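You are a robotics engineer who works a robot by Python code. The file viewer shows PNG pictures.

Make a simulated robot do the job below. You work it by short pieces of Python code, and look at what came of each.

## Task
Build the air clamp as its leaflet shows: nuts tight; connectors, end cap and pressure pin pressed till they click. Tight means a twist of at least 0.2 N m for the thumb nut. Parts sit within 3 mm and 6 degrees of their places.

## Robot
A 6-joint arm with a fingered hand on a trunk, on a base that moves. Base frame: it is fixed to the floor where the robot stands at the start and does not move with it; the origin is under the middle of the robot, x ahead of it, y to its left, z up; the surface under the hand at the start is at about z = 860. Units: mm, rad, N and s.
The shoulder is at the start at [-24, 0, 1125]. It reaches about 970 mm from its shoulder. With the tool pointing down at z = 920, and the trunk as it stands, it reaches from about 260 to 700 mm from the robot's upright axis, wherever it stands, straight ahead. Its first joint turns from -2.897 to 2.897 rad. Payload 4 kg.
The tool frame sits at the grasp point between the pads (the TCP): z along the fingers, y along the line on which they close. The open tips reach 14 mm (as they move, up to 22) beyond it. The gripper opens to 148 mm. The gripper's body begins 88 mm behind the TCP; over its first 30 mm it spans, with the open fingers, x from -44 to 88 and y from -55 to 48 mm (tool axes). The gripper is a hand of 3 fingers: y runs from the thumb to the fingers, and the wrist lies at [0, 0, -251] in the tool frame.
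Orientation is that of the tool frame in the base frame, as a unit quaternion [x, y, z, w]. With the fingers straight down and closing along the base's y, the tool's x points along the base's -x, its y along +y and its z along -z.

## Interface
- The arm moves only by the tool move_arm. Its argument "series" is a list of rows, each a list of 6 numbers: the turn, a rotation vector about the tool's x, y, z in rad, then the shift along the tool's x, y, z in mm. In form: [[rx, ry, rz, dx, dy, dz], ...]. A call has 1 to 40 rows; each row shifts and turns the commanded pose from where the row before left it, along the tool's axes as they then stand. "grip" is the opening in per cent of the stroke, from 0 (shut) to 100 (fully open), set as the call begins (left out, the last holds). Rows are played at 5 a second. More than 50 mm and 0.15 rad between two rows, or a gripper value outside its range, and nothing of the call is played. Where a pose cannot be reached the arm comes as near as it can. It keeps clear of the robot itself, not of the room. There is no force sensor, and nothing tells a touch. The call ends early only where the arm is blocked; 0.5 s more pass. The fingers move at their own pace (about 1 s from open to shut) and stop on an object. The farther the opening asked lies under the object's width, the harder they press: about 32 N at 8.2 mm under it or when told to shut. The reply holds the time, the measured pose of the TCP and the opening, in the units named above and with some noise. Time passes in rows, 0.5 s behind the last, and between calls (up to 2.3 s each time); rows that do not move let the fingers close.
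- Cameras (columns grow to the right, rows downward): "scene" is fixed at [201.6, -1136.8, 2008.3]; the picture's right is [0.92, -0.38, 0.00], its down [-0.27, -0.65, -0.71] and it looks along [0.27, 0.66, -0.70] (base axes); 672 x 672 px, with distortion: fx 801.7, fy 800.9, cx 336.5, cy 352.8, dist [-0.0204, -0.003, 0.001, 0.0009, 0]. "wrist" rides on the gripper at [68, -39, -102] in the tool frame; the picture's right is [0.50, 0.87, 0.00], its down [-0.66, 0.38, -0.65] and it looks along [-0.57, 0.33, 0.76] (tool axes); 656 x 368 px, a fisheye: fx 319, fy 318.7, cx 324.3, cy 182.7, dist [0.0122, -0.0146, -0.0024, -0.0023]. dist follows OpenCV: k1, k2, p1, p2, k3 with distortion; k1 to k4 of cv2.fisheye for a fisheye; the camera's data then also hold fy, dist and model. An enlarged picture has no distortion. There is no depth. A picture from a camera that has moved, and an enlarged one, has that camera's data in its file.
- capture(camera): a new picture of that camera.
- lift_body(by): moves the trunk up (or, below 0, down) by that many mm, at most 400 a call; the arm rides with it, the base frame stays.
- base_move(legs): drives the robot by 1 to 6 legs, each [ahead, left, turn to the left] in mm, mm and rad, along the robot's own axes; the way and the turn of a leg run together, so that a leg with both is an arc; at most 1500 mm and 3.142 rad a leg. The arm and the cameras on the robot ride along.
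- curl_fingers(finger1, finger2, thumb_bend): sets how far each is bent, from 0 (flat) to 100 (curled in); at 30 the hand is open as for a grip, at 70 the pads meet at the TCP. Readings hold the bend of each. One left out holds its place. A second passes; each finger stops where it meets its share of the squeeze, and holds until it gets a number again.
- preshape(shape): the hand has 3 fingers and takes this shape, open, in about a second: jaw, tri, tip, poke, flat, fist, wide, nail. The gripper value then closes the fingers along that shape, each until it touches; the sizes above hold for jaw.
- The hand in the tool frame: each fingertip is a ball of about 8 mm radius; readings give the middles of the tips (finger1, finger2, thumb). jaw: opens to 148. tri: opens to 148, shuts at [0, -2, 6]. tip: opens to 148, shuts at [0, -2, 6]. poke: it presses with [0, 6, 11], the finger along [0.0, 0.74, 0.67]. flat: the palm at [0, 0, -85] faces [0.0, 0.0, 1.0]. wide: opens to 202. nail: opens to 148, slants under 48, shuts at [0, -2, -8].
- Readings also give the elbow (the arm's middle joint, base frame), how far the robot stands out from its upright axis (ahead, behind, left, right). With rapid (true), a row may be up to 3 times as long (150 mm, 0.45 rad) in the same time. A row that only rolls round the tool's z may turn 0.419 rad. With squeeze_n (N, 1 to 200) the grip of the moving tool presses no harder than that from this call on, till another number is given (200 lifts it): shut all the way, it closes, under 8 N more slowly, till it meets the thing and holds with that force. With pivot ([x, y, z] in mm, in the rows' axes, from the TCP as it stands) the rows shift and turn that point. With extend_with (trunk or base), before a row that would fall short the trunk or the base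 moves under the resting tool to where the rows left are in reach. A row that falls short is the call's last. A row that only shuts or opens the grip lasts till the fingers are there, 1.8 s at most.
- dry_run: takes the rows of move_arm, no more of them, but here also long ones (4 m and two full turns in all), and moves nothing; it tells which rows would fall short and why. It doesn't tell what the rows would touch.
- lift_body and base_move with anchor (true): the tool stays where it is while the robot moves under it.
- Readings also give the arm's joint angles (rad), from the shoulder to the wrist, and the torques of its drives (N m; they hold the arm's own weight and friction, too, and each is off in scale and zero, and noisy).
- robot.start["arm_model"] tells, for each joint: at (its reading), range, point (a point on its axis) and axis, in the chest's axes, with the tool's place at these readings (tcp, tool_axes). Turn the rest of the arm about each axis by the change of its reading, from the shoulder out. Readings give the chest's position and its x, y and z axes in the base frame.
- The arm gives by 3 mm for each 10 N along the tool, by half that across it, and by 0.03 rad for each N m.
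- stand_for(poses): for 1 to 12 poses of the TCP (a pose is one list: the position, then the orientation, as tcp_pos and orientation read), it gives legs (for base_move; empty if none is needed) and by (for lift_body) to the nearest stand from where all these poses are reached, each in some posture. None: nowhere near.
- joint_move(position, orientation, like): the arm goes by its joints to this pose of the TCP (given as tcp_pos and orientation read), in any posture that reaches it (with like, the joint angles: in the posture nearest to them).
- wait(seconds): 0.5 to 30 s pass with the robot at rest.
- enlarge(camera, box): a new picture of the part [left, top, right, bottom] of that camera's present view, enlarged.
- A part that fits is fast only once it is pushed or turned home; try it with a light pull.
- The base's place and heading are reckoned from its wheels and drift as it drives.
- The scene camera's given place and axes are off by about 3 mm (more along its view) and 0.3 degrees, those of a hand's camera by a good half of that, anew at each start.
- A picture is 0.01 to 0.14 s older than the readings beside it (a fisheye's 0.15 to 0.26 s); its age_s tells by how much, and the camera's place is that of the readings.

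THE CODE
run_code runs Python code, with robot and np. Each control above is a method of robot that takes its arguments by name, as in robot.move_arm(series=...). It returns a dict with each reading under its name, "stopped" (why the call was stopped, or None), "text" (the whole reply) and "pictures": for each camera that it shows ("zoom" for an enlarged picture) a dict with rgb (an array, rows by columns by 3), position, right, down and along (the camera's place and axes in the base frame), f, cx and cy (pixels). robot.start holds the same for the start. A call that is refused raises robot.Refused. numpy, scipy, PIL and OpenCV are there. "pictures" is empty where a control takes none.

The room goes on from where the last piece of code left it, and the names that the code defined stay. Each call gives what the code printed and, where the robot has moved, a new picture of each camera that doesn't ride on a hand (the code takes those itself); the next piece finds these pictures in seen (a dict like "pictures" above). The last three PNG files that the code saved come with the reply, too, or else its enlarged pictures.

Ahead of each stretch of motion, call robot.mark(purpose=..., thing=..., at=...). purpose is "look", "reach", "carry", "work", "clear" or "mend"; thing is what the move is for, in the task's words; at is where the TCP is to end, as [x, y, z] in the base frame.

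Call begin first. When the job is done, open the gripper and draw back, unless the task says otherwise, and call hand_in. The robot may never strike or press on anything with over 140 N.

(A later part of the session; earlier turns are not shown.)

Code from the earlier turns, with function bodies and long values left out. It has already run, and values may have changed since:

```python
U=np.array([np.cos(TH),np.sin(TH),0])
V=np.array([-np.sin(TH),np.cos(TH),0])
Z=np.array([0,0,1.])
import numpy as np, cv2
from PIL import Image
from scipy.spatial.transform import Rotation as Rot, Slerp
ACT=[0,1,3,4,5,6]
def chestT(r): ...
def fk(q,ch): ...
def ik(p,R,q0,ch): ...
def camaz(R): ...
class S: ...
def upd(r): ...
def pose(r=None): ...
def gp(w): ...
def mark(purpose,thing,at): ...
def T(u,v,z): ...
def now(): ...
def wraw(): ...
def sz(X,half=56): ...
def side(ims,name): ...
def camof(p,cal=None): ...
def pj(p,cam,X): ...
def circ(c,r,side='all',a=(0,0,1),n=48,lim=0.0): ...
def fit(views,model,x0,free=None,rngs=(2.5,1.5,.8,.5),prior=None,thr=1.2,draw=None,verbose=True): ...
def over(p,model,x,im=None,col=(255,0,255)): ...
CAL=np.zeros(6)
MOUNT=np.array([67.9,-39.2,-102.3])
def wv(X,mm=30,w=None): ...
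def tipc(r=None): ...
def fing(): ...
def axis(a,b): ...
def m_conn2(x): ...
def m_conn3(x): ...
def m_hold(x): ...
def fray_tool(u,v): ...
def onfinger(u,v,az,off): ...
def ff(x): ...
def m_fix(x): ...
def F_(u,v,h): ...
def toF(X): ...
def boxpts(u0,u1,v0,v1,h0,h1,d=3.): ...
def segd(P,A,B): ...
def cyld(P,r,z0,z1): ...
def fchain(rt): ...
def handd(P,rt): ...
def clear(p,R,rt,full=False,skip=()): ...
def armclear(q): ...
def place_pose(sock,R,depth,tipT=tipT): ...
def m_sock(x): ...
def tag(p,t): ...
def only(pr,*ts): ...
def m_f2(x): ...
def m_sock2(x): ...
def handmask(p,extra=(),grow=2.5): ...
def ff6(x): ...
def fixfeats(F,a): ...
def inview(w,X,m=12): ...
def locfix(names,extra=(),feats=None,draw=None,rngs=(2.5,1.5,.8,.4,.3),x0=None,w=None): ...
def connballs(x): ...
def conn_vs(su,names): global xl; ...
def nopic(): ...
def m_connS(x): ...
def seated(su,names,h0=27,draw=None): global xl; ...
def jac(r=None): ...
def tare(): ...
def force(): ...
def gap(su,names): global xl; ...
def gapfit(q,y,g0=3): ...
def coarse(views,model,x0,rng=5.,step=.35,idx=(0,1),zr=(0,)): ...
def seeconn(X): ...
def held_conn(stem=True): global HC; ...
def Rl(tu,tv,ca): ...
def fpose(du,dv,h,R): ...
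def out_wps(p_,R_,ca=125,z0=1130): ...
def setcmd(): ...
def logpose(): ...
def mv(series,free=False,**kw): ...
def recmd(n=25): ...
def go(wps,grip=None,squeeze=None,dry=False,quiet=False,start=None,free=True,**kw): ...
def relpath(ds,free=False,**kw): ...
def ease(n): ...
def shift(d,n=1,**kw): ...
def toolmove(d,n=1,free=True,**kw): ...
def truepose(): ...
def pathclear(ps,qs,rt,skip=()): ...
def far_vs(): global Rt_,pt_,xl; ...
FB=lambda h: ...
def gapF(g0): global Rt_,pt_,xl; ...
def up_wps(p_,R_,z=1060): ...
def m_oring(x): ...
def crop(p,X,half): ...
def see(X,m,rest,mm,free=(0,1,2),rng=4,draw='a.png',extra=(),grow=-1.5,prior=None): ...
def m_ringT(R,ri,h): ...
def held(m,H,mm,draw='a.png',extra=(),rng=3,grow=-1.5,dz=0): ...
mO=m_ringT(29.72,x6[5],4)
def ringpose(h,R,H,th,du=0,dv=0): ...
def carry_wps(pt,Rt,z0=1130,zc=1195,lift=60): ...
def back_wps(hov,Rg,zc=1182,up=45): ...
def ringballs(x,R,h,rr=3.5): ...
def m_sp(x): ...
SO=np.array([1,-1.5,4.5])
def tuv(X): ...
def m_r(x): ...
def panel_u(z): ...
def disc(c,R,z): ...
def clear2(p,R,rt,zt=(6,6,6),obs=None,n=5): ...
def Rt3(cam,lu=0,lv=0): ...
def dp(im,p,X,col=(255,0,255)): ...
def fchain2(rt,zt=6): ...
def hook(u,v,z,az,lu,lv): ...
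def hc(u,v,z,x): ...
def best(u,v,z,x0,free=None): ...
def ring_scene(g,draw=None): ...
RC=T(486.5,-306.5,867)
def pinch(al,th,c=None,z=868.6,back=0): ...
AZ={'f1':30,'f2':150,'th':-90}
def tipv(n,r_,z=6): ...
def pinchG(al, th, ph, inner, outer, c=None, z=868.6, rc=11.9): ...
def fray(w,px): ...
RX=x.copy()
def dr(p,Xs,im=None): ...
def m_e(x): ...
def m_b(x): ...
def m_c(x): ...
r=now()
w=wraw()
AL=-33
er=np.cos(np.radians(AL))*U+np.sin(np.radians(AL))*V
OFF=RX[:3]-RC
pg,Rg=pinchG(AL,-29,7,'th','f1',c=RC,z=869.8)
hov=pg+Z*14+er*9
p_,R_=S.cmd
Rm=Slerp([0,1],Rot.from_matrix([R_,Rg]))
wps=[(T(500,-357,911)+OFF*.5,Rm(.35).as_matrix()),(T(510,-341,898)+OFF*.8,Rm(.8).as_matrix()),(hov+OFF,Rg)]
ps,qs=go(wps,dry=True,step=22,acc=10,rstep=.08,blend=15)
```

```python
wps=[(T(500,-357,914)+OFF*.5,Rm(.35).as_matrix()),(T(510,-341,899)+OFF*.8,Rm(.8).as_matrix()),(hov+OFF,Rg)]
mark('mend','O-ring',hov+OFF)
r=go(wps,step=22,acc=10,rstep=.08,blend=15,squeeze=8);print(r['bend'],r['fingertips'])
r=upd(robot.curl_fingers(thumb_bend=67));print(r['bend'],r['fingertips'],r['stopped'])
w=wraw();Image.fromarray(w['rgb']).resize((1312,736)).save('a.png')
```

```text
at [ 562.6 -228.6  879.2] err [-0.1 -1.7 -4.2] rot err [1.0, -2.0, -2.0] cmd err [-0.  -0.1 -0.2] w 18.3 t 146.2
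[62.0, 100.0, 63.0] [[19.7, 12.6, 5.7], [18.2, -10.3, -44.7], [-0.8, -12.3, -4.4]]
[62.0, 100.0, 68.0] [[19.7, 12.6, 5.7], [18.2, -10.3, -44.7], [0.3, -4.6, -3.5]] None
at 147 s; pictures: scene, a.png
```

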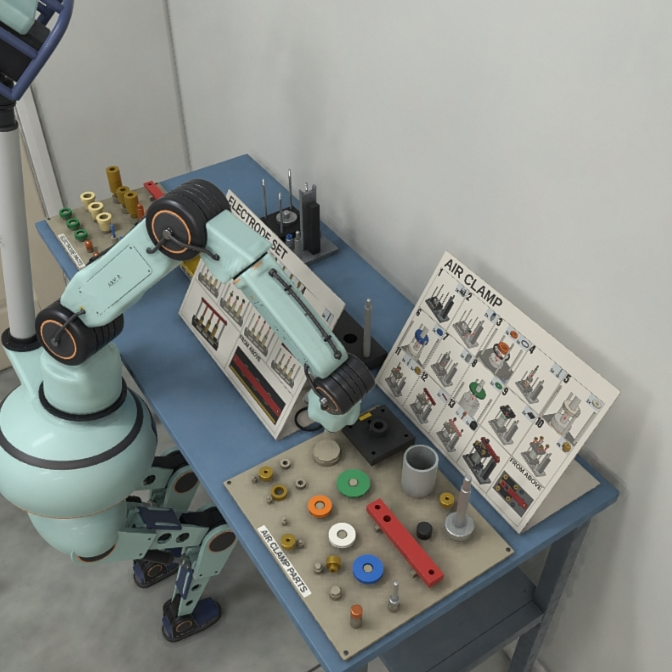

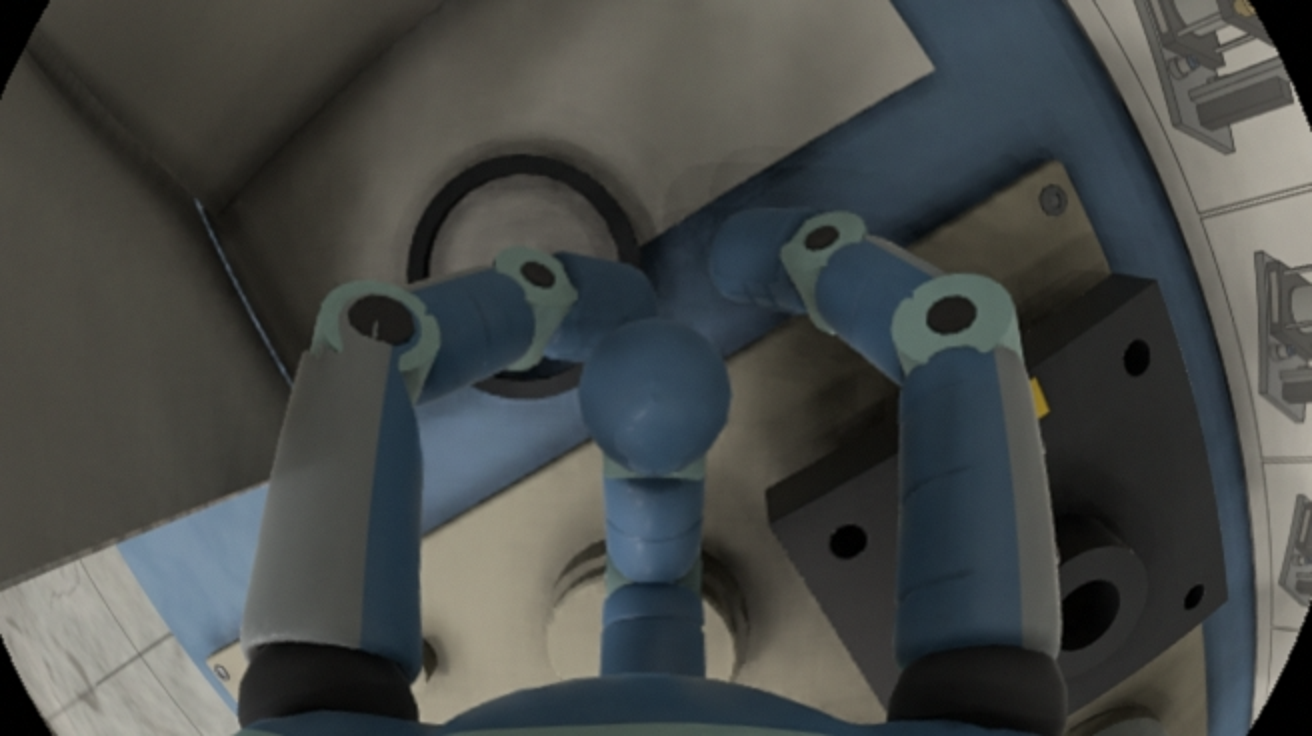

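```python
print(S.r['text'])
p_,R_=pose();print(tuv(p_),tuv(S.cmd[0]))
print(np.round(Rot.from_matrix(R_@S.cmd[1].T).as_rotvec()*1000))
pv,x=see(RX[:3],mO,[0,0],42,free=(0,1,2),draw=None);print(tuv(x[:3]))
z2=sz(p_+[-20,0,70],55);side([over(pv,mO,x),z2],'a.png');nopic()
q=np.array(S.r['joint angles']);a,B,_=fk(q,chestT(S.r));print('fk',a-p_)
```

```text
time: 147.1
tcp_pos: [562.5, -228.6, 879.5]
orientation: [0.92, 0.297, 0.121, -0.226]
width: 12.7
shape: fingers
bend: [62.0, 100.0, 68.0]
fingertips: [[19.7, 12.6, 5.7], [18.2, -10.3, -44.7], [0.3, -4.6, -3.5]]
joint angles: [1.04, 0.529, 0.0, 1.693, 0.583, 1.253, -0.241]
joint torques: [2.23, -20.05, 1.17, -5.3, 0.25, 0.27, -0.12]
elbow: [381.0, -121.1, 1305.3]
trunk travel left (down, up): [-176.0, 141.0]
robot x, y, heading: [221.0, 50.4, 0.179]
stands out: [344.0, 313.0, 358.0, 506.0]
chest position: [153.4, 34.5, 1031.6]
chest axes: [[0.9662, 0.1774, -0.1871], [-0.1806, 0.9836, 0.0], [0.184, 0.0338, 0.9823]]
[ 509.7 -330.   879.5] [ 510.2 -328.4  883.2]
[-1. -2. -4.]
fit [534.61, -207.79, 861.65, 0.0, 0.0] sd [0.02, 0.02, 0.07] n 78 / 141 inl 71 med 0.047
in tool [-18.31 -25.57  23.25]
[ 486.2 -304.3  861.7]
fk [-0.06  0.98  2.31]
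at 147 s; pictures: a.png, n.png
```

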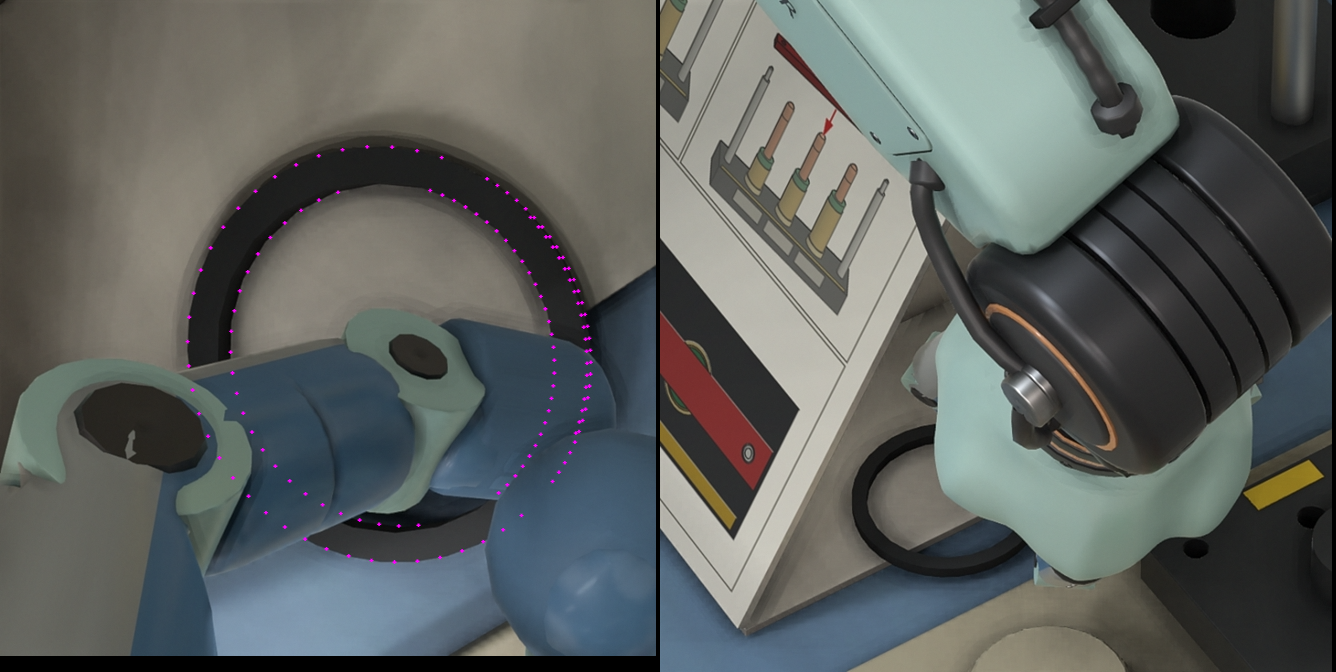

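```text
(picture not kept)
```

```python
r=upd(robot.curl_fingers(thumb_bend=66));print(r['bend'],r['fingertips'],r['stopped'])
r=now();print(r['time'],r['bend'],r['fingertips'],r['tcp_pos'])
w=wraw();Image.fromarray(w['rgb']).resize((1312,736)).save('a.png')
```

```text
[62.0, 100.0, 66.0] [[19.7, 12.6, 5.7], [18.2, -10.3, -44.7], [0.8, -8.2, -3.0]] None
148.5 [62.0, 100.0, 66.0] [[19.7, 12.6, 5.7], [18.2, -10.3, -44.7], [0.8, -8.2, -3.0]] [562.5, -228.6, 879.5]
at 149 s; pictures: scene, a.png
```

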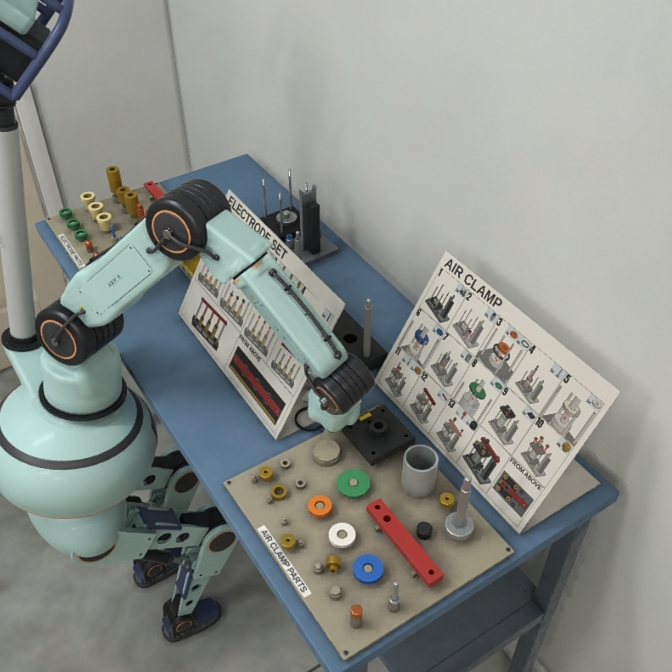

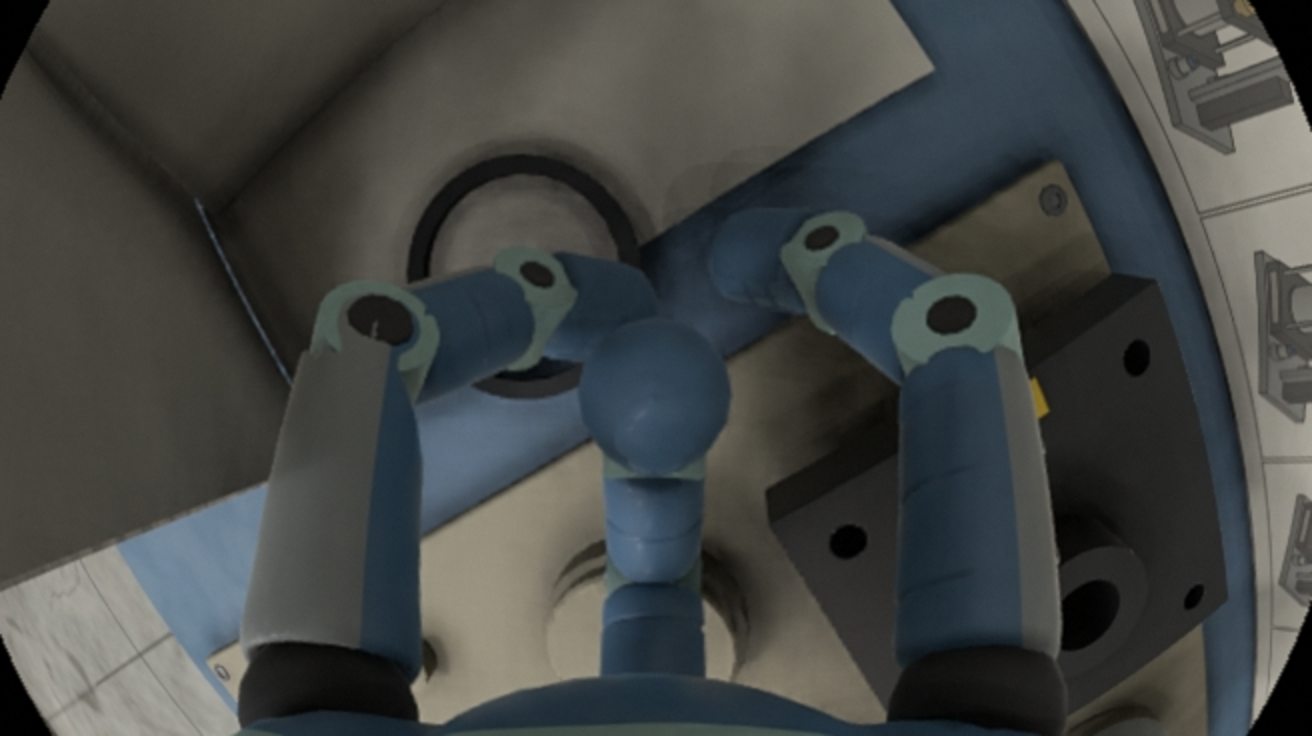

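```python
pv2=wv(RX[:3],mm=42);d=np.abs(pv2['rgb'].astype(int)-pv['rgb'].astype(int)).sum(2)
print(d.mean(),d.max())
p_,R_=pose();z=wv(p_+R_@[8,-2,2],mm=28);im=z['rgb'].copy()
for f_ in S.r['fingertips']:
    X=z['tcp']+z['Rt']@f_;c=camof(z);q=pj(z,c,X);rr=8*z['f']/((X-c[0])@c[1][:,2]);cv2.circle(im,(int(q[0]),int(q[1])),int(rr),(255,255,0),1)
im=np.clip((im/255.)**.6*255,0,255).astype(np.uint8)
side([np.clip(d*3,0,255).astype(np.uint8)[...,None].repeat(3,2),im],'a.png');nopic()
```

```text
14.921696070047592 244
at 149 s; pictures: a.png, n.png
```

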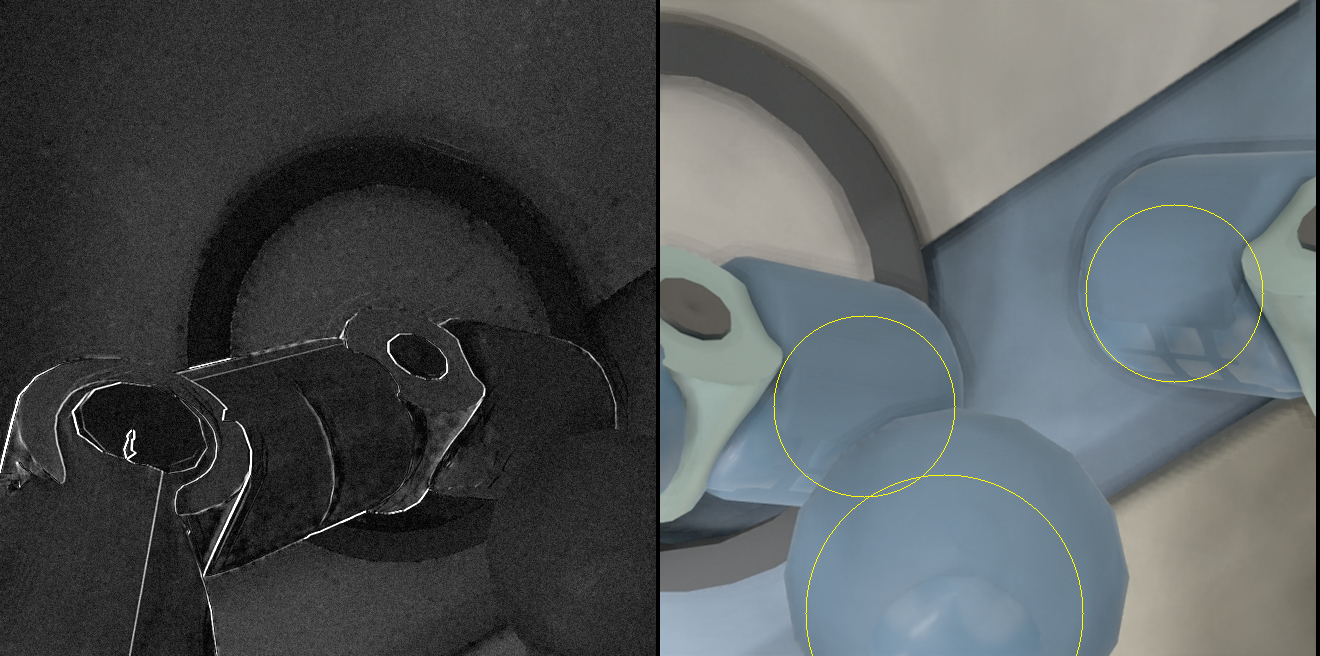

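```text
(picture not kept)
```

```python
r=upd(robot.curl_fingers(thumb_bend=62));print(r['bend'],r['fingertips'],r['stopped'])
r=now();print(r['time'],r['bend'],r['fingertips'],r['tcp_pos'])
w=wraw();Image.fromarray(w['rgb']).resize((1312,736)).save('a.png')
```

```text
[62.0, 100.0, 63.0] [[19.7, 12.6, 5.7], [18.2, -10.3, -44.7], [0.6, -15.2, -2.0]] None
150.0 [62.0, 100.0, 63.0] [[19.7, 12.6, 5.7], [18.2, -10.3, -44.7], [0.3, -12.9, -4.1]] [562.5, -228.6, 879.5]
at 150 s; pictures: scene, a.png
```

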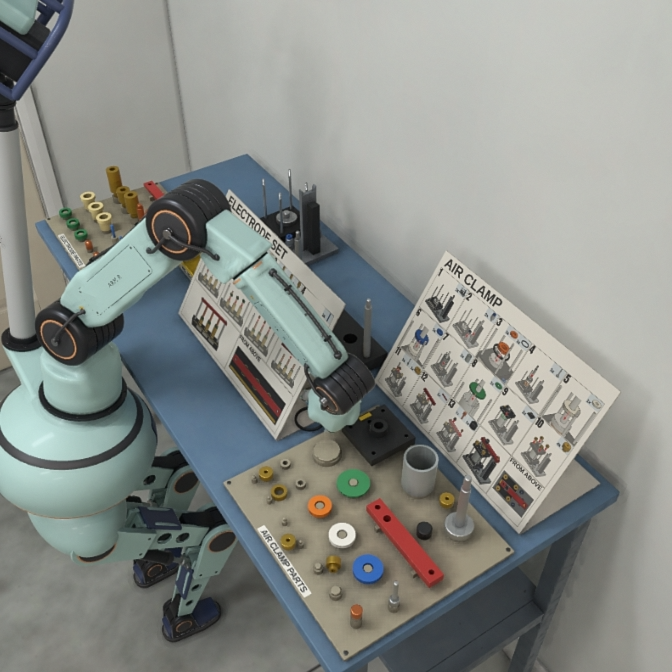

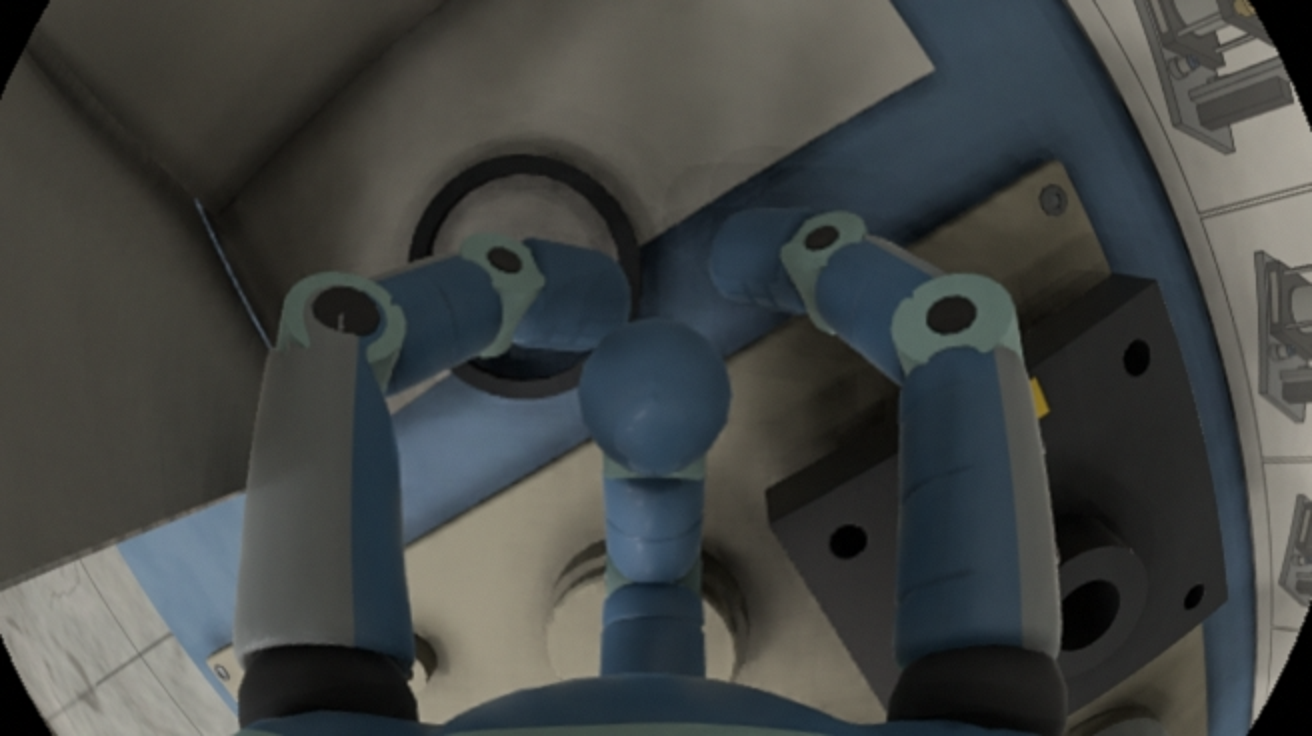

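```python
w=wraw();p_,R_=pose();o=R_.T@(w['position']-p_)
def jp(az,sg,px):
    e=np.array([np.cos(np.radians(az)),np.sin(np.radians(az)),0]);n=np.cross(Z,e)*sg
    d=R_.T@fray(w,np.array(px)/2);t=(8.5-o@n)/(d@n);X=o+t*d;return np.array([X@e,X[2]])
for nm,az,sg,a,b,tip in (('th nail',-90,1,(308,304),(480,257),(17.1,-8.7)),('th62',-90,1,(345,312),(505,260),(13.4,-3.7)),('th67',-90,1,(380,320),(537,273),(6.5,-3.3)),
   ('f1 nail',30,-1,(993,307),(822,257),(17.2,-8)),('f1 70',30,-1,(950,315),(790,263),(13.5,-2.1)),('f1 67',30,-1,(950,315),(800,252),(17.3,1.3)),('f1 62',30,-1,(950,315),(822,237),(23.4,5.7))):
    P=[np.array([37,-85.]),jp(az,sg,a),jp(az,sg,b),np.array(tip)];D=np.diff(P,axis=0);an=np.degrees(np.arctan2(-D[:,0],D[:,1]))
    print(nm,np.round(P[1:],1).tolist(),'len',np.linalg.norm(D,axis=1).round(1),'abs',an.round(),'joint',np.diff(np.r_[0,an]).round())
```

```text
th nail [[57.7, -41.7], [38.5, -15.7], [17.1, -8.7]] len [48.  32.3 22.5] abs [-25.  36.  72.] joint [-25.  62.  36.]
th62 [[52.7, -40.2], [34.4, -13.5], [13.4, -3.7]] len [47.4 32.4 23.2] abs [-19.  34.  65.] joint [-19.  54.  31.]
th67 [[48.0, -39.0], [28.5, -13.1], [6.5, -3.3]] len [47.3 32.4 24.1] abs [-13.  37.  66.] joint [-13.  50.  29.]
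f1 nail [[55.5, -40.6], [36.3, -13.7], [17.2, -8.0]] len [48.1 33.1 19.9] abs [-23.  36.  73.] joint [-23.  58.  38.]
f1 70 [[49.7, -38.7], [30.8, -11.4], [13.5, -2.1]] len [48.  33.3 19.6] abs [-15.  35.  62.] joint [-15.  50.  27.]
f1 67 [[49.7, -38.7], [33.1, -9.5], [17.3, 1.3]] len [48.  33.6 19.1] abs [-15.  30.  56.] joint [-15.  45.  26.]
f1 62 [[49.7, -38.7], [37.6, -8.0], [23.4, 5.7]] len [48.  33.  19.8] abs [-15.  22.  46.] joint [-15.  37.  25.]
at 150 s; pictures: none, as the robot has not moved
```

```python
p_,R_=S.cmd;HOV=p_.copy()
for spot in (T(497,-385,945),T(497,-395,950),T(500,-385,938)):
    print(tuv(spot),[ (r_,clear2(spot-OFF+R_[:,2]*dz_,R_,r_,n=3)) for r_,dz_ in ((82,0),(50,8))], [round((spot+R_@tipv(n,82,12))[2]) for n in AZ])
spot=T(497,-390,948)
wps=[(T(508,-345,900),R_),(spot,R_)]
ps,qs=go(wps,dry=True,step=35,acc=15,blend=20)
for (a,B),q in list(zip(ps,qs)): print(tuv(a).round(),clear2(a-OFF,B,[24,-1,26],n=3),armclear(q))
```

```text
[ 497. -385.  945.] [(82, [(-2.2, 'panel', 'th'), (23.7, 'ped', 'f2'), (29.1, 'board', 'f2')]), (50, [(21.1, 'panel', 'th'), (21.6, 'ped', 'f2'), (29.3, 'cap', 'f1')])] [946, 895, 963]
[ 497. -395.  950.] [(82, [(7.4, 'panel', 'th'), (34.5, 'ped', 'f2'), (37.1, 'board', 'f2')]), (50, [(27.8, 'ped', 'f2'), (29.8, 'panel', 'th'), (31.1, 'cap', 'f1')])] [951, 900, 968]
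[ 500. -385.  938.] [(82, [(-4.4, 'panel', 'th'), (19.2, 'ped', 'f2'), (22.3, 'board', 'f2')]), (50, [(14.6, 'ped', 'f2'), (22.8, 'cap', 'f1'), (23.0, 'panel', 'th')])] [939, 888, 956]
ik err 0.0 margins [1.73, 1.49, 0.87, 2.28, 0.52, 2.76] end [1.13, 0.56, 0.0, 1.43, 0.52, 1.49, -0.19] rows 5
every row is in reach
[ 510. -328.  883.] [(7.3, 'panel', 'th'), (13.2, 'cap', 'f2'), (14.2, 'board', 'f1')] 8.8
[ 509. -336.  891.] [(6.6, 'panel', 'th'), (13.4, 'panel', 'cam'), (16.1, 'cap', 'f1')] 7.6
[ 506. -351.  906.] [(8.4, 'panel', 'th'), (11.1, 'cap', 'f1'), (17.6, 'panel', 'cam')] 6.8
[ 502. -368.  925.] [(21.4, 'cap', 'f1'), (23.5, 'panel', 'th'), (30.6, 'panel', 'cam')] 20.9
[ 499. -383.  940.] [(36.8, 'cap', 'f1'), (38.4, 'panel', 'th'), (45.1, 'panel', 'cam')] 34.6
[ 497. -390.  948.] [(40.9, 'cap', 'f1'), (45.4, 'panel', 'th'), (52.9, 'panel', 'cam')] 41.4
at 150 s; pictures: scene
```

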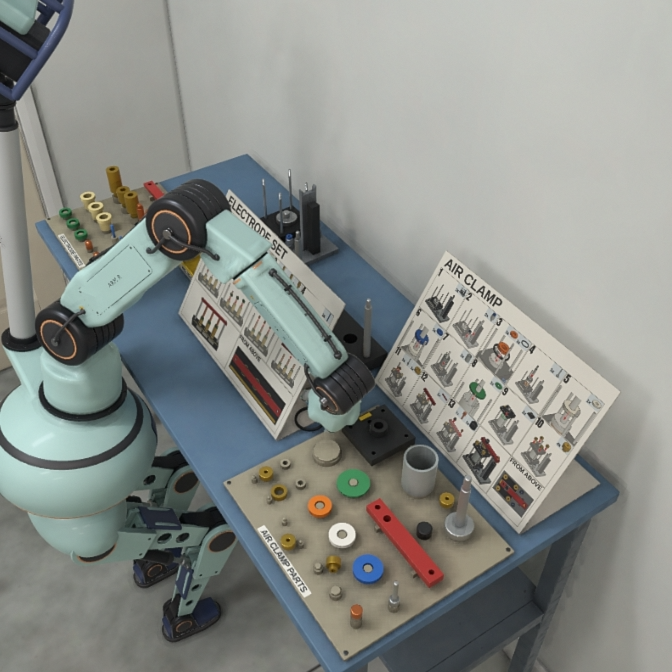

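```python
spot=T(501,-398,948)
mark('mend','O-ring',spot)
go([(T(508,-345,900),R_),(spot,R_)],step=40,acc=18,blend=20)
r=upd(robot.preshape(shape='tri'));print(r['bend'],r['fingertips'])
mark('mend','O-ring',HOV)
mv([[0]*6]*2,grip=gp(12),squeeze_n=30);print(S.r['bend'],S.r['fingertips'])
r=upd(robot.curl_fingers(finger1=63,finger2=100));print(r['bend'],r['fingertips'],r['stopped'])
w=wraw();Image.fromarray(w['rgb']).resize((1312,736)).save('a.png')
```

```text
at [ 564.9 -295.5  948.3] err [-1.8  1.6  0.3] rot err [-1.0, -2.0, -4.0] cmd err [-0.2  0.1  0.1] w 18.3 t 151.2
[31.0, 32.0, 31.0] [[69.2, 39.8, 6.3], [-67.3, 38.9, 7.1], [0.7, -79.8, 6.4]]
[68.0, 68.0, 67.0] [[9.3, 6.1, 5.4], [-9.4, 5.0, 5.5], [-0.5, -12.6, 6.4]]
[63.0, 91.0, 67.0] [[18.6, 10.7, 6.4], [18.2, -10.7, -26.2], [-0.1, -14.3, 5.4]] None
at 156 s; pictures: scene, a.png
```

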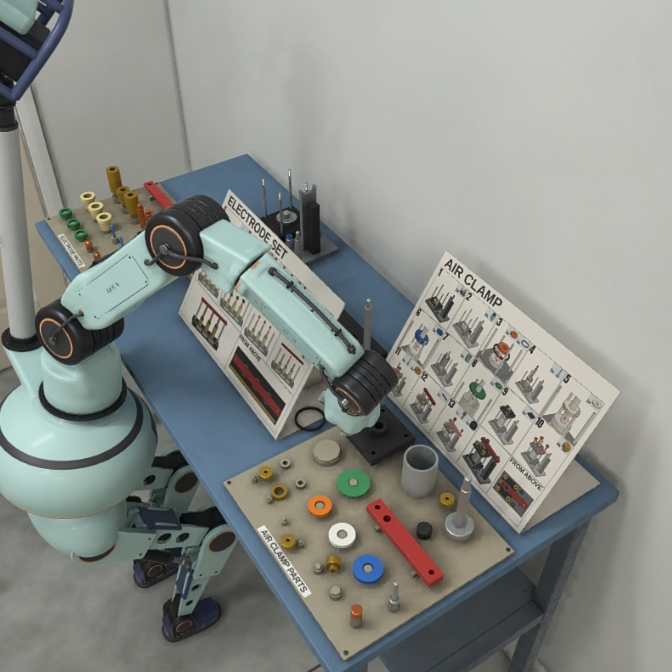

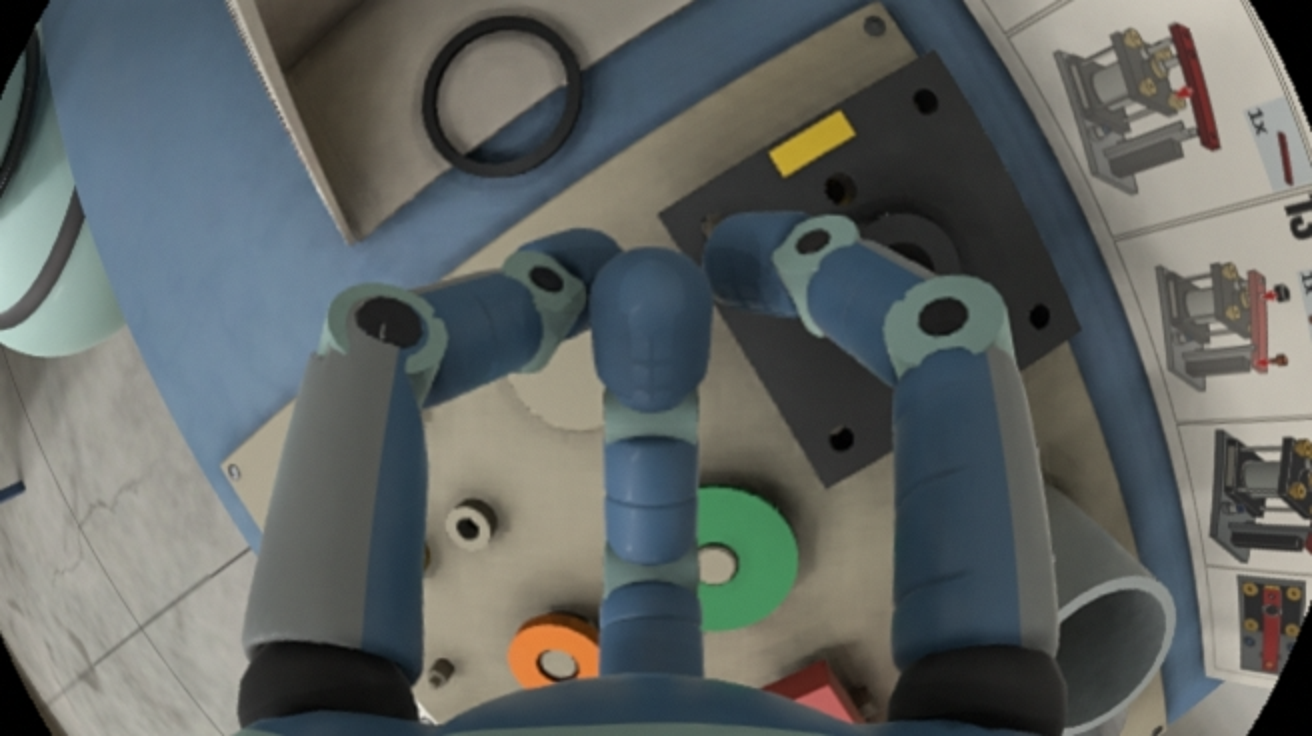

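```python
go([(T(508,-345,900),R_),(HOV,R_)],step=35,acc=15,blend=20);print(S.r['bend'],S.r['fingertips'])
tare()
w=wraw();Image.fromarray(w['rgb']).resize((1312,736)).save('b.png')
pv,x=see(RX[:3],mO,[0,0],42,free=(0,1,2),draw='a.png');print(tuv(x[:3]));nopic()
```

```text
at [ 560.6 -225.9  883.3] err [-2.1  1.1  0.1] rot err [-3.0, -2.0, -4.0] cmd err [-0.1  0.1  0. ] w 15.8 t 157.8
[63.0, 100.0, 34.0] [[18.6, 10.7, 6.4], [17.6, -9.1, -45.8], [-0.1, -14.3, 5.4]]
fit [533.69, -203.97, 862.27, 0.0, 0.0] sd [0.02, 0.02, 0.07] n 92 / 141 inl 83 med 0.048
in tool [-18.13 -24.71  26.61]
[ 486.  -300.4  862.3]
at 158 s; pictures: scene, b.png, a.png, n.png
```

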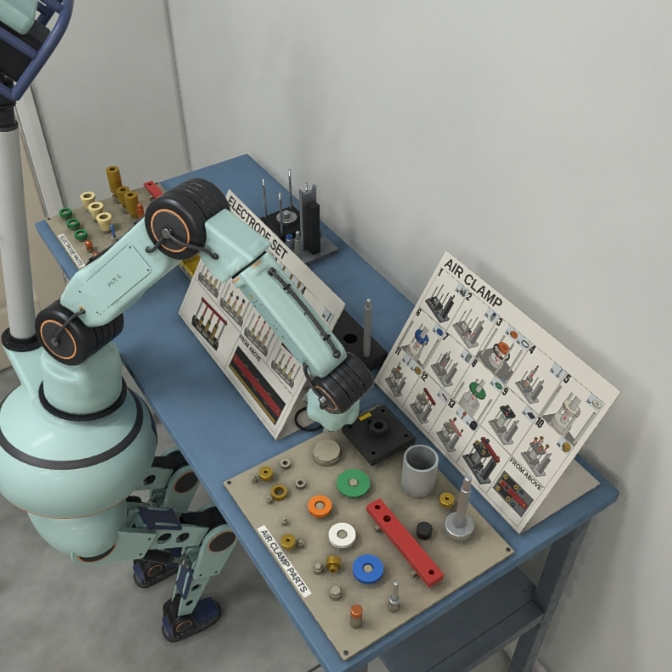

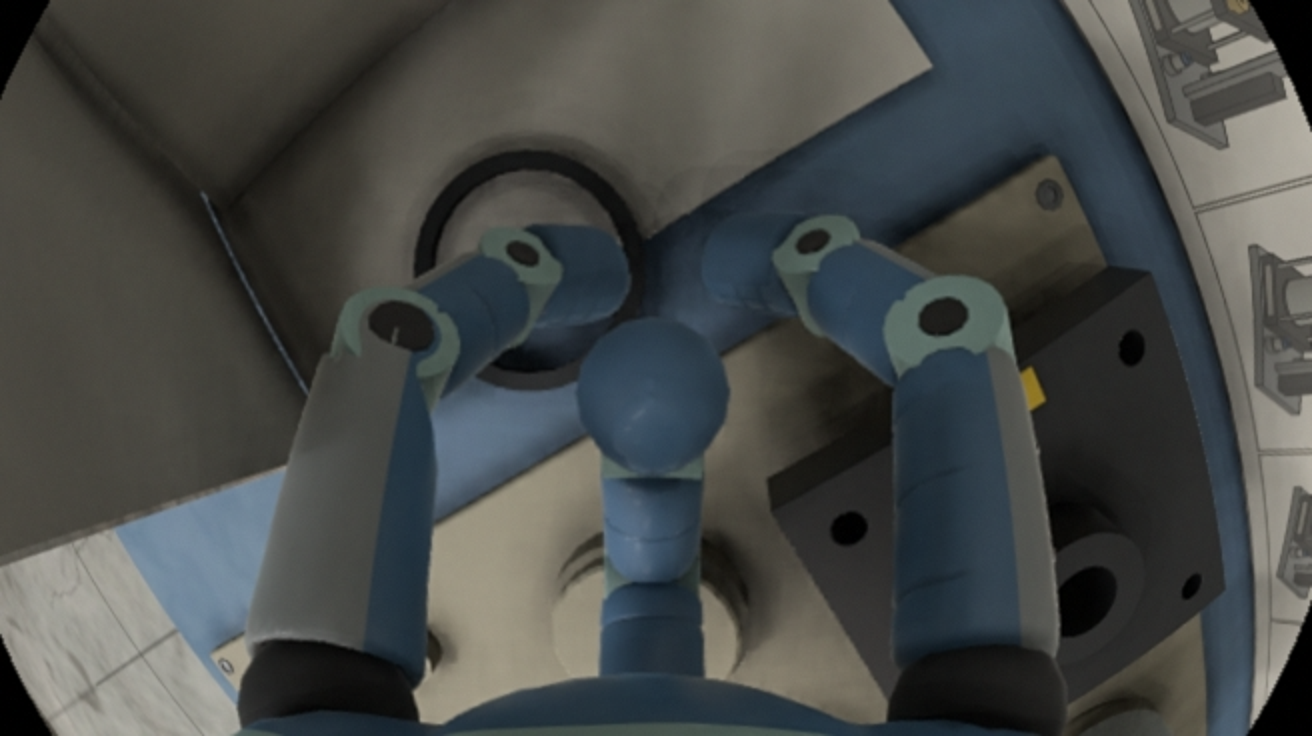

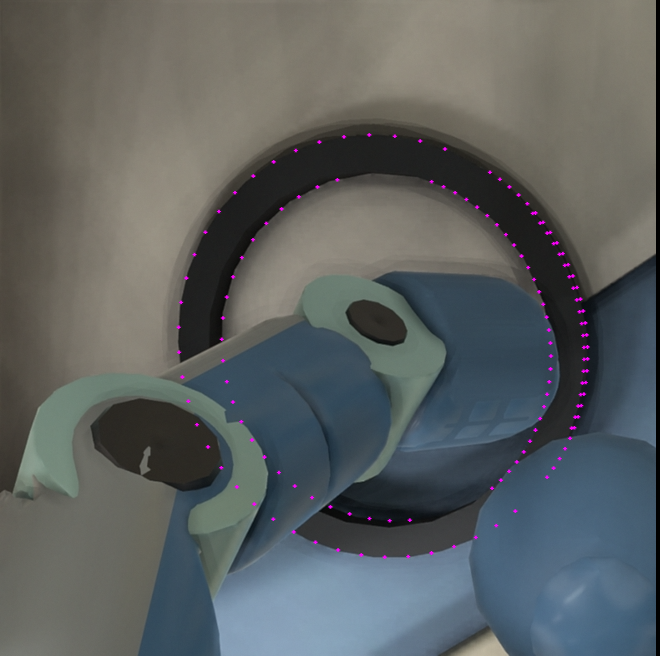

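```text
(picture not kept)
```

```python
w=wraw();p_,R_=pose();o=R_.T@(w['position']-p_)
for nm,az,sg,a,b,tip in (('th',-90,1,(402,325),(522,252),(14.3,5.4)),('f1',30,-1,(943,316),(813,241),(21.5,6.4))):
    P=[np.array([37,-85.]),jp(az,sg,a),jp(az,sg,b),np.array(tip)];D=np.diff(P,axis=0);an=np.degrees(np.arctan2(-D[:,0],D[:,1]))
    print(nm,np.round(P[1:],1).tolist(),'len',np.linalg.norm(D,axis=1).round(1),'abs',an.round(),'joint',np.diff(np.r_[0,an]).round())
z=wv(p_+R_@[8,-2,6],mm=28);im=z['rgb'].copy()
im=np.clip((im/255.)**.6*255,0,255).astype(np.uint8)
for f_ in S.r['fingertips']:
    X=z['tcp']+z['Rt']@f_;c=camof(z);q=pj(z,c,X);rr=8*z['f']/((X-c[0])@c[1][:,2]);cv2.circle(im,(int(q[0]),int(q[1])),int(rr),(255,255,0),1)
    d=tuv(X-x[:3]);print('tip rel ring',d,'r',np.hypot(*d[:2]).round(1),'al',np.degrees(np.arctan2(d[1],d[0])).round())
side([im],'a.png');nopic()
```

```text
th [[42.2, -39.9], [29.5, -11.1], [14.3, 5.4]] len [45.4 31.5 22.5] abs [-7. 24. 43.] joint [-7. 30. 19.]
f1 [[48.9, -42.1], [36.6, -13.1], [21.5, 6.4]] len [44.5 31.5 24.6] abs [-15.  23.  38.] joint [-15.  38.  15.]
tip rel ring [ 44.6 -26.2  18.4] r 51.7 al -30.0
tip rel ring [ 25.3 -34.5  70.2] r 42.8 al -54.0
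tip rel ring [ 16.7 -12.4  21.3] r 20.8 al -37.0
at 158 s; pictures: a.png, n.png
```

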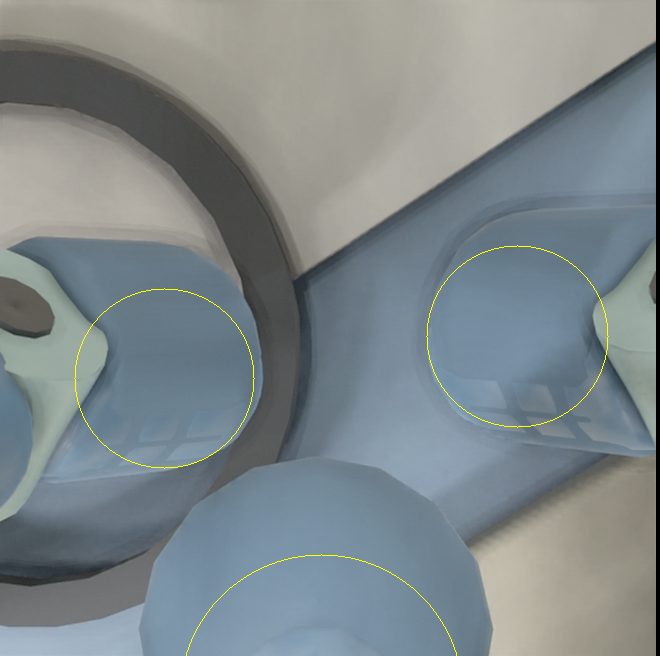

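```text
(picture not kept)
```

```python
TH=np.array([0,-14.3,5.4]);F1=np.array([18.6,10.7,6.4])
def dirv(al): return np.cos(np.radians(al))*U+np.sin(np.radians(al))*V
cur=z['tcp']+z['Rt']@TH-x[:3]
tgt=13.3*dirv(-35)+Z*4.8
d=tgt-cur;print(tuv(d))
mark('mend','O-ring',S.cmd[0]+d)
dh=d*[1,1,0]
relpath([dh*.5+Z*d[2]*.3,dh*.5+Z*d[2]*.25,Z*d[2]*.25,Z*d[2]*.2]);force()
def look_ring(g,name='a.png',free=(0,1,2)):
    pv,x=see(g,mO,[0,0],42,free=free,draw=None,rng=5)
    for nm,f_ in (('th',TH),('f1',F1)):
        d=tuv(pv['tcp']+pv['Rt']@f_-x[:3]);print(nm,'rel ring',d,'r',np.hypot(*d[:2]).round(1),'al',np.degrees(np.arctan2(d[1],d[0])).round())
    z=wv(pv['tcp']+pv['Rt']@[6,-3,8],mm=25);g_=lambda im:np.clip((im/255.)**.6*255,0,255).astype(np.uint8)
    side([g_(over(pv,mO,x)),g_(z['rgb'])],name);nopic();print(tuv(x[:3]),x[3:]);return pv,x
pv,x=look_ring(x[:3])
```

```text
[ -5.9   4.7 -16.5]
at [556.6, -223.0, 872.5] w 16.1 t 158.8
force on hand [ 1.9  1.4 20.4] moment [-0.03  0.05 -0.01]
fit [534.84, -207.06, 863.28, 0.0, 0.0] sd [0.03, 0.03, 0.09] n 101 / 141 inl 85 med 0.062
in tool [-12.82 -21.31  13.94]
th rel ring [12.8 -5.5  9.6] r 13.9 al -23.0
f1 rel ring [ 40.6 -19.3   6.6] r 45.0 al -25.0
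[ 486.6 -303.6  863.3] [0. 0.]
at 159 s; pictures: scene, a.png, n.png
```

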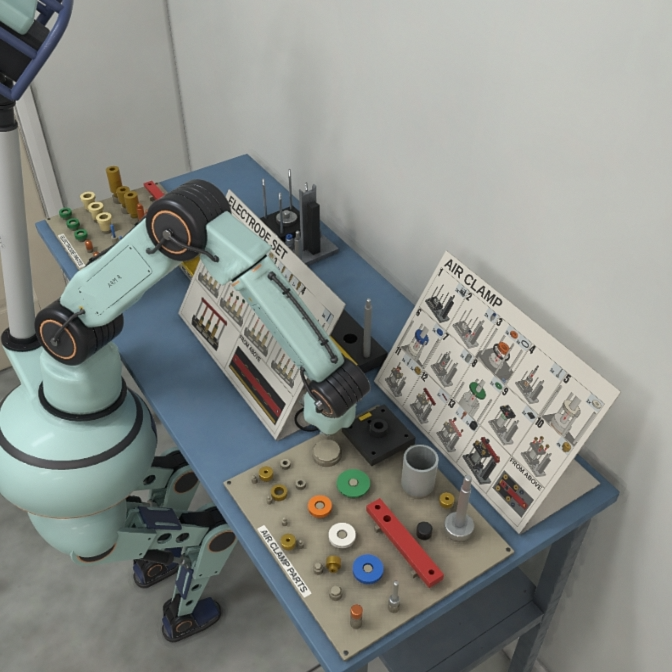

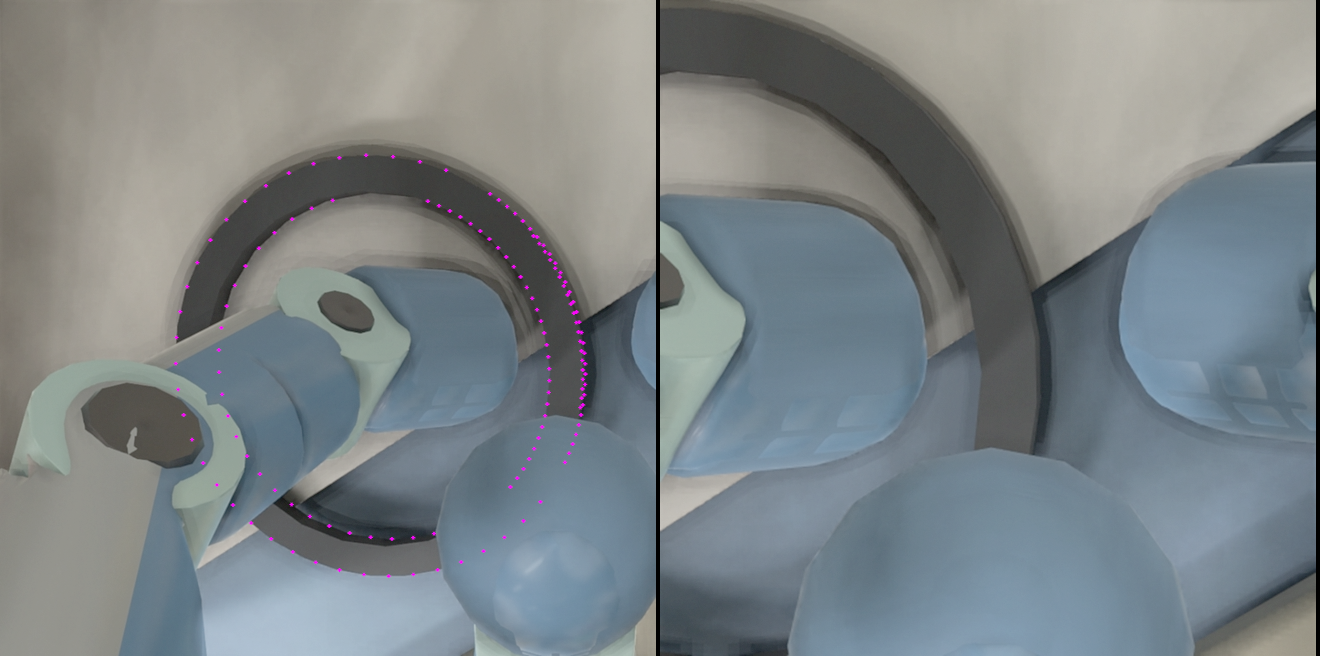

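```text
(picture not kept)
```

```python
print(S.r['fingertips'],S.r['bend'])
J=jac();d=(np.array(S.r['joint torques'])-S.tq0)[ACT];print(d)
F=-np.linalg.solve(J,d);print(F.round(2))
p_,R_=pose();print(tuv(p_),tuv(S.cmd[0]))
off=x[:3]-RC
print(clear2(p_-off,R_,[21.5,-1,14.3],n=6))
z2=sz(p_+[0,-20,15],40);side([z2],'a.png');nopic()
```

```text
[[18.6, 10.7, 6.4], [17.6, -9.1, -45.8], [-0.2, -14.8, 5.8]] [63.0, 100.0, 35.0]
[-0.2   9.15  4.05 -1.7  -2.29 -0.03]
[ 1.94  1.43 20.42 -0.05  0.06 -0.  ]
[ 505.  -323.3  872.5] [ 504.2 -323.6  866.7]
[(5.3, 'panel', 'th'), (11.3, 'panel', 'palm'), (11.4, 'panel', 'cam'), (14.0, 'board', 'f1'), (16.3, 'ped', 'f2'), (18.4, 'cap', 'f2')]
at 159 s; pictures: a.png, n.png
```

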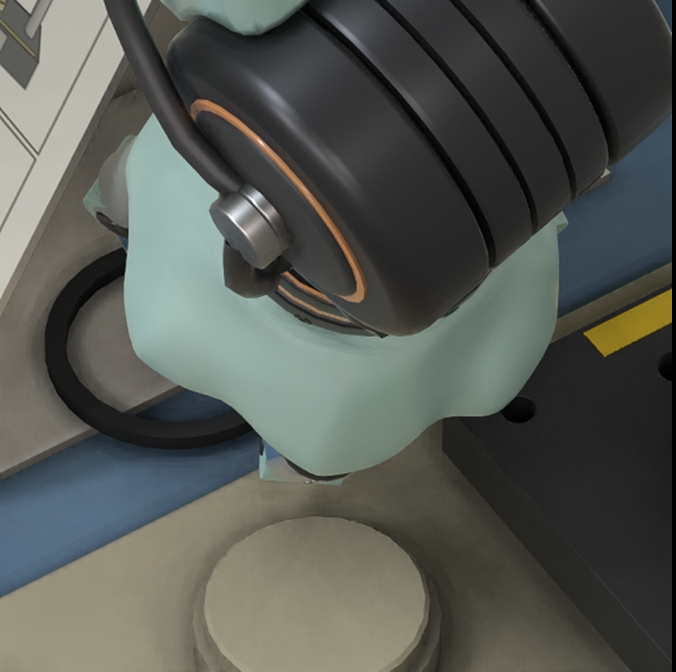

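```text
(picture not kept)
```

```python
q=sz(RC,30)
def m_s(x): return [circ(x[:3],x[3],'far',n=90),circ(x[:3]-[0,0,x[5]],x[3],'near',n=90),circ(x[:3],x[4],'near',n=90),circ(x[:3]-[0,0,x[5]],x[4],'far',n=70,lim=.3)]
g=q['rgb'].astype(float);q['mask']=cv2.dilate(((g[...,1]-g[...,0])>14).astype(np.uint8),np.ones((9,9),np.uint8))>0
q['mask']&=(np.mgrid[0:672,0:672][1]>400)
xs=coarse([q],m_s,np.r_[(RC-SO)[:2],862.5,29.6,25,4],rng=6,step=.4);xs=fit([q],m_s,xs,free=[0,1,3,4,5],rngs=(.8,.5,.4))
side([over(q,m_s,xs)],'a.png');nopic()
print(np.linalg.norm(xs[:3]-q['position']), MOUNT, CAL)
```

```text
fit [532.88, -208.09, 862.5, 29.49, 24.86, 3.96] sd [0.02, 0.03, 0.02, 0.02, 0.07] n 103 / 170 inl 92 med 0.033
1511.656452500881 [  67.9  -39.2 -102.3] [0. 0. 0. 0. 0. 0.]
at 159 s; pictures: a.png, n.png
```

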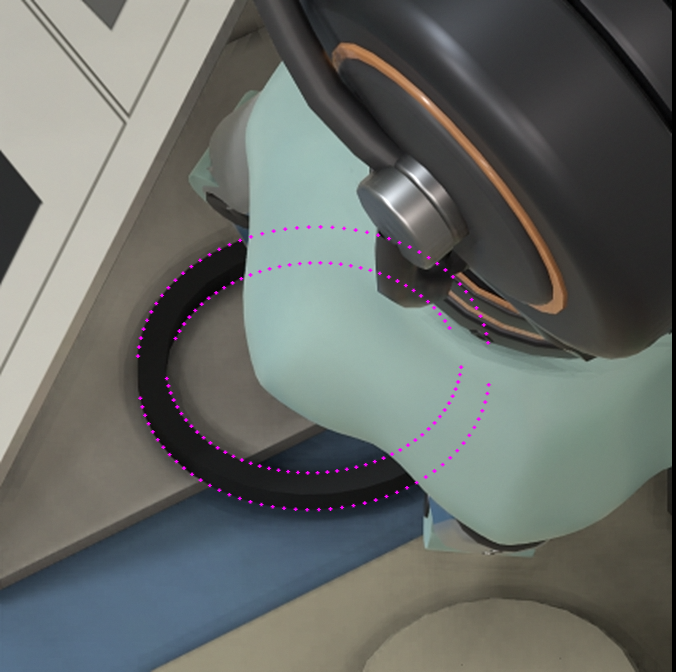

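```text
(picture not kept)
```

```python
x_before=x.copy()
mark('mend','O-ring',S.cmd[0]+dirv(-38)*14+Z*5.5)
relpath([Z*5.6,dirv(-38)*4,dirv(-38)*5,dirv(-38)*5]);force();print(S.r['fingertips'])
mO=m_ringT(29.55,24.85,4)
pv,x=look_ring(x[:3]+dirv(-38)*8+Z*1.2,free=(0,1,2))
```

```text
at [568.7, -229.8, 870.0] w 14.5 t 160.1
force on hand [ 0.9 -1.3  1.6] moment [0.4  0.33 0.24]
[[18.0, 8.5, 4.7], [17.6, -9.1, -45.8], [-0.2, -14.8, 5.8]]
fit [542.16, -208.71, 865.09, 0.0, 0.0] sd [0.14, 0.15, 0.48] n 70 / 141 inl 38 med 0.188
in tool [-12.49 -29.42  12.31]
th rel ring [ 16.6 -11.5   5.2] r 20.2 al -35.0
f1 rel ring [ 44.3 -25.3   2.3] r 51.0 al -30.0
[ 493.5 -306.6  865.1] [0. 0.]
at 160 s; pictures: scene, a.png, n.png
```

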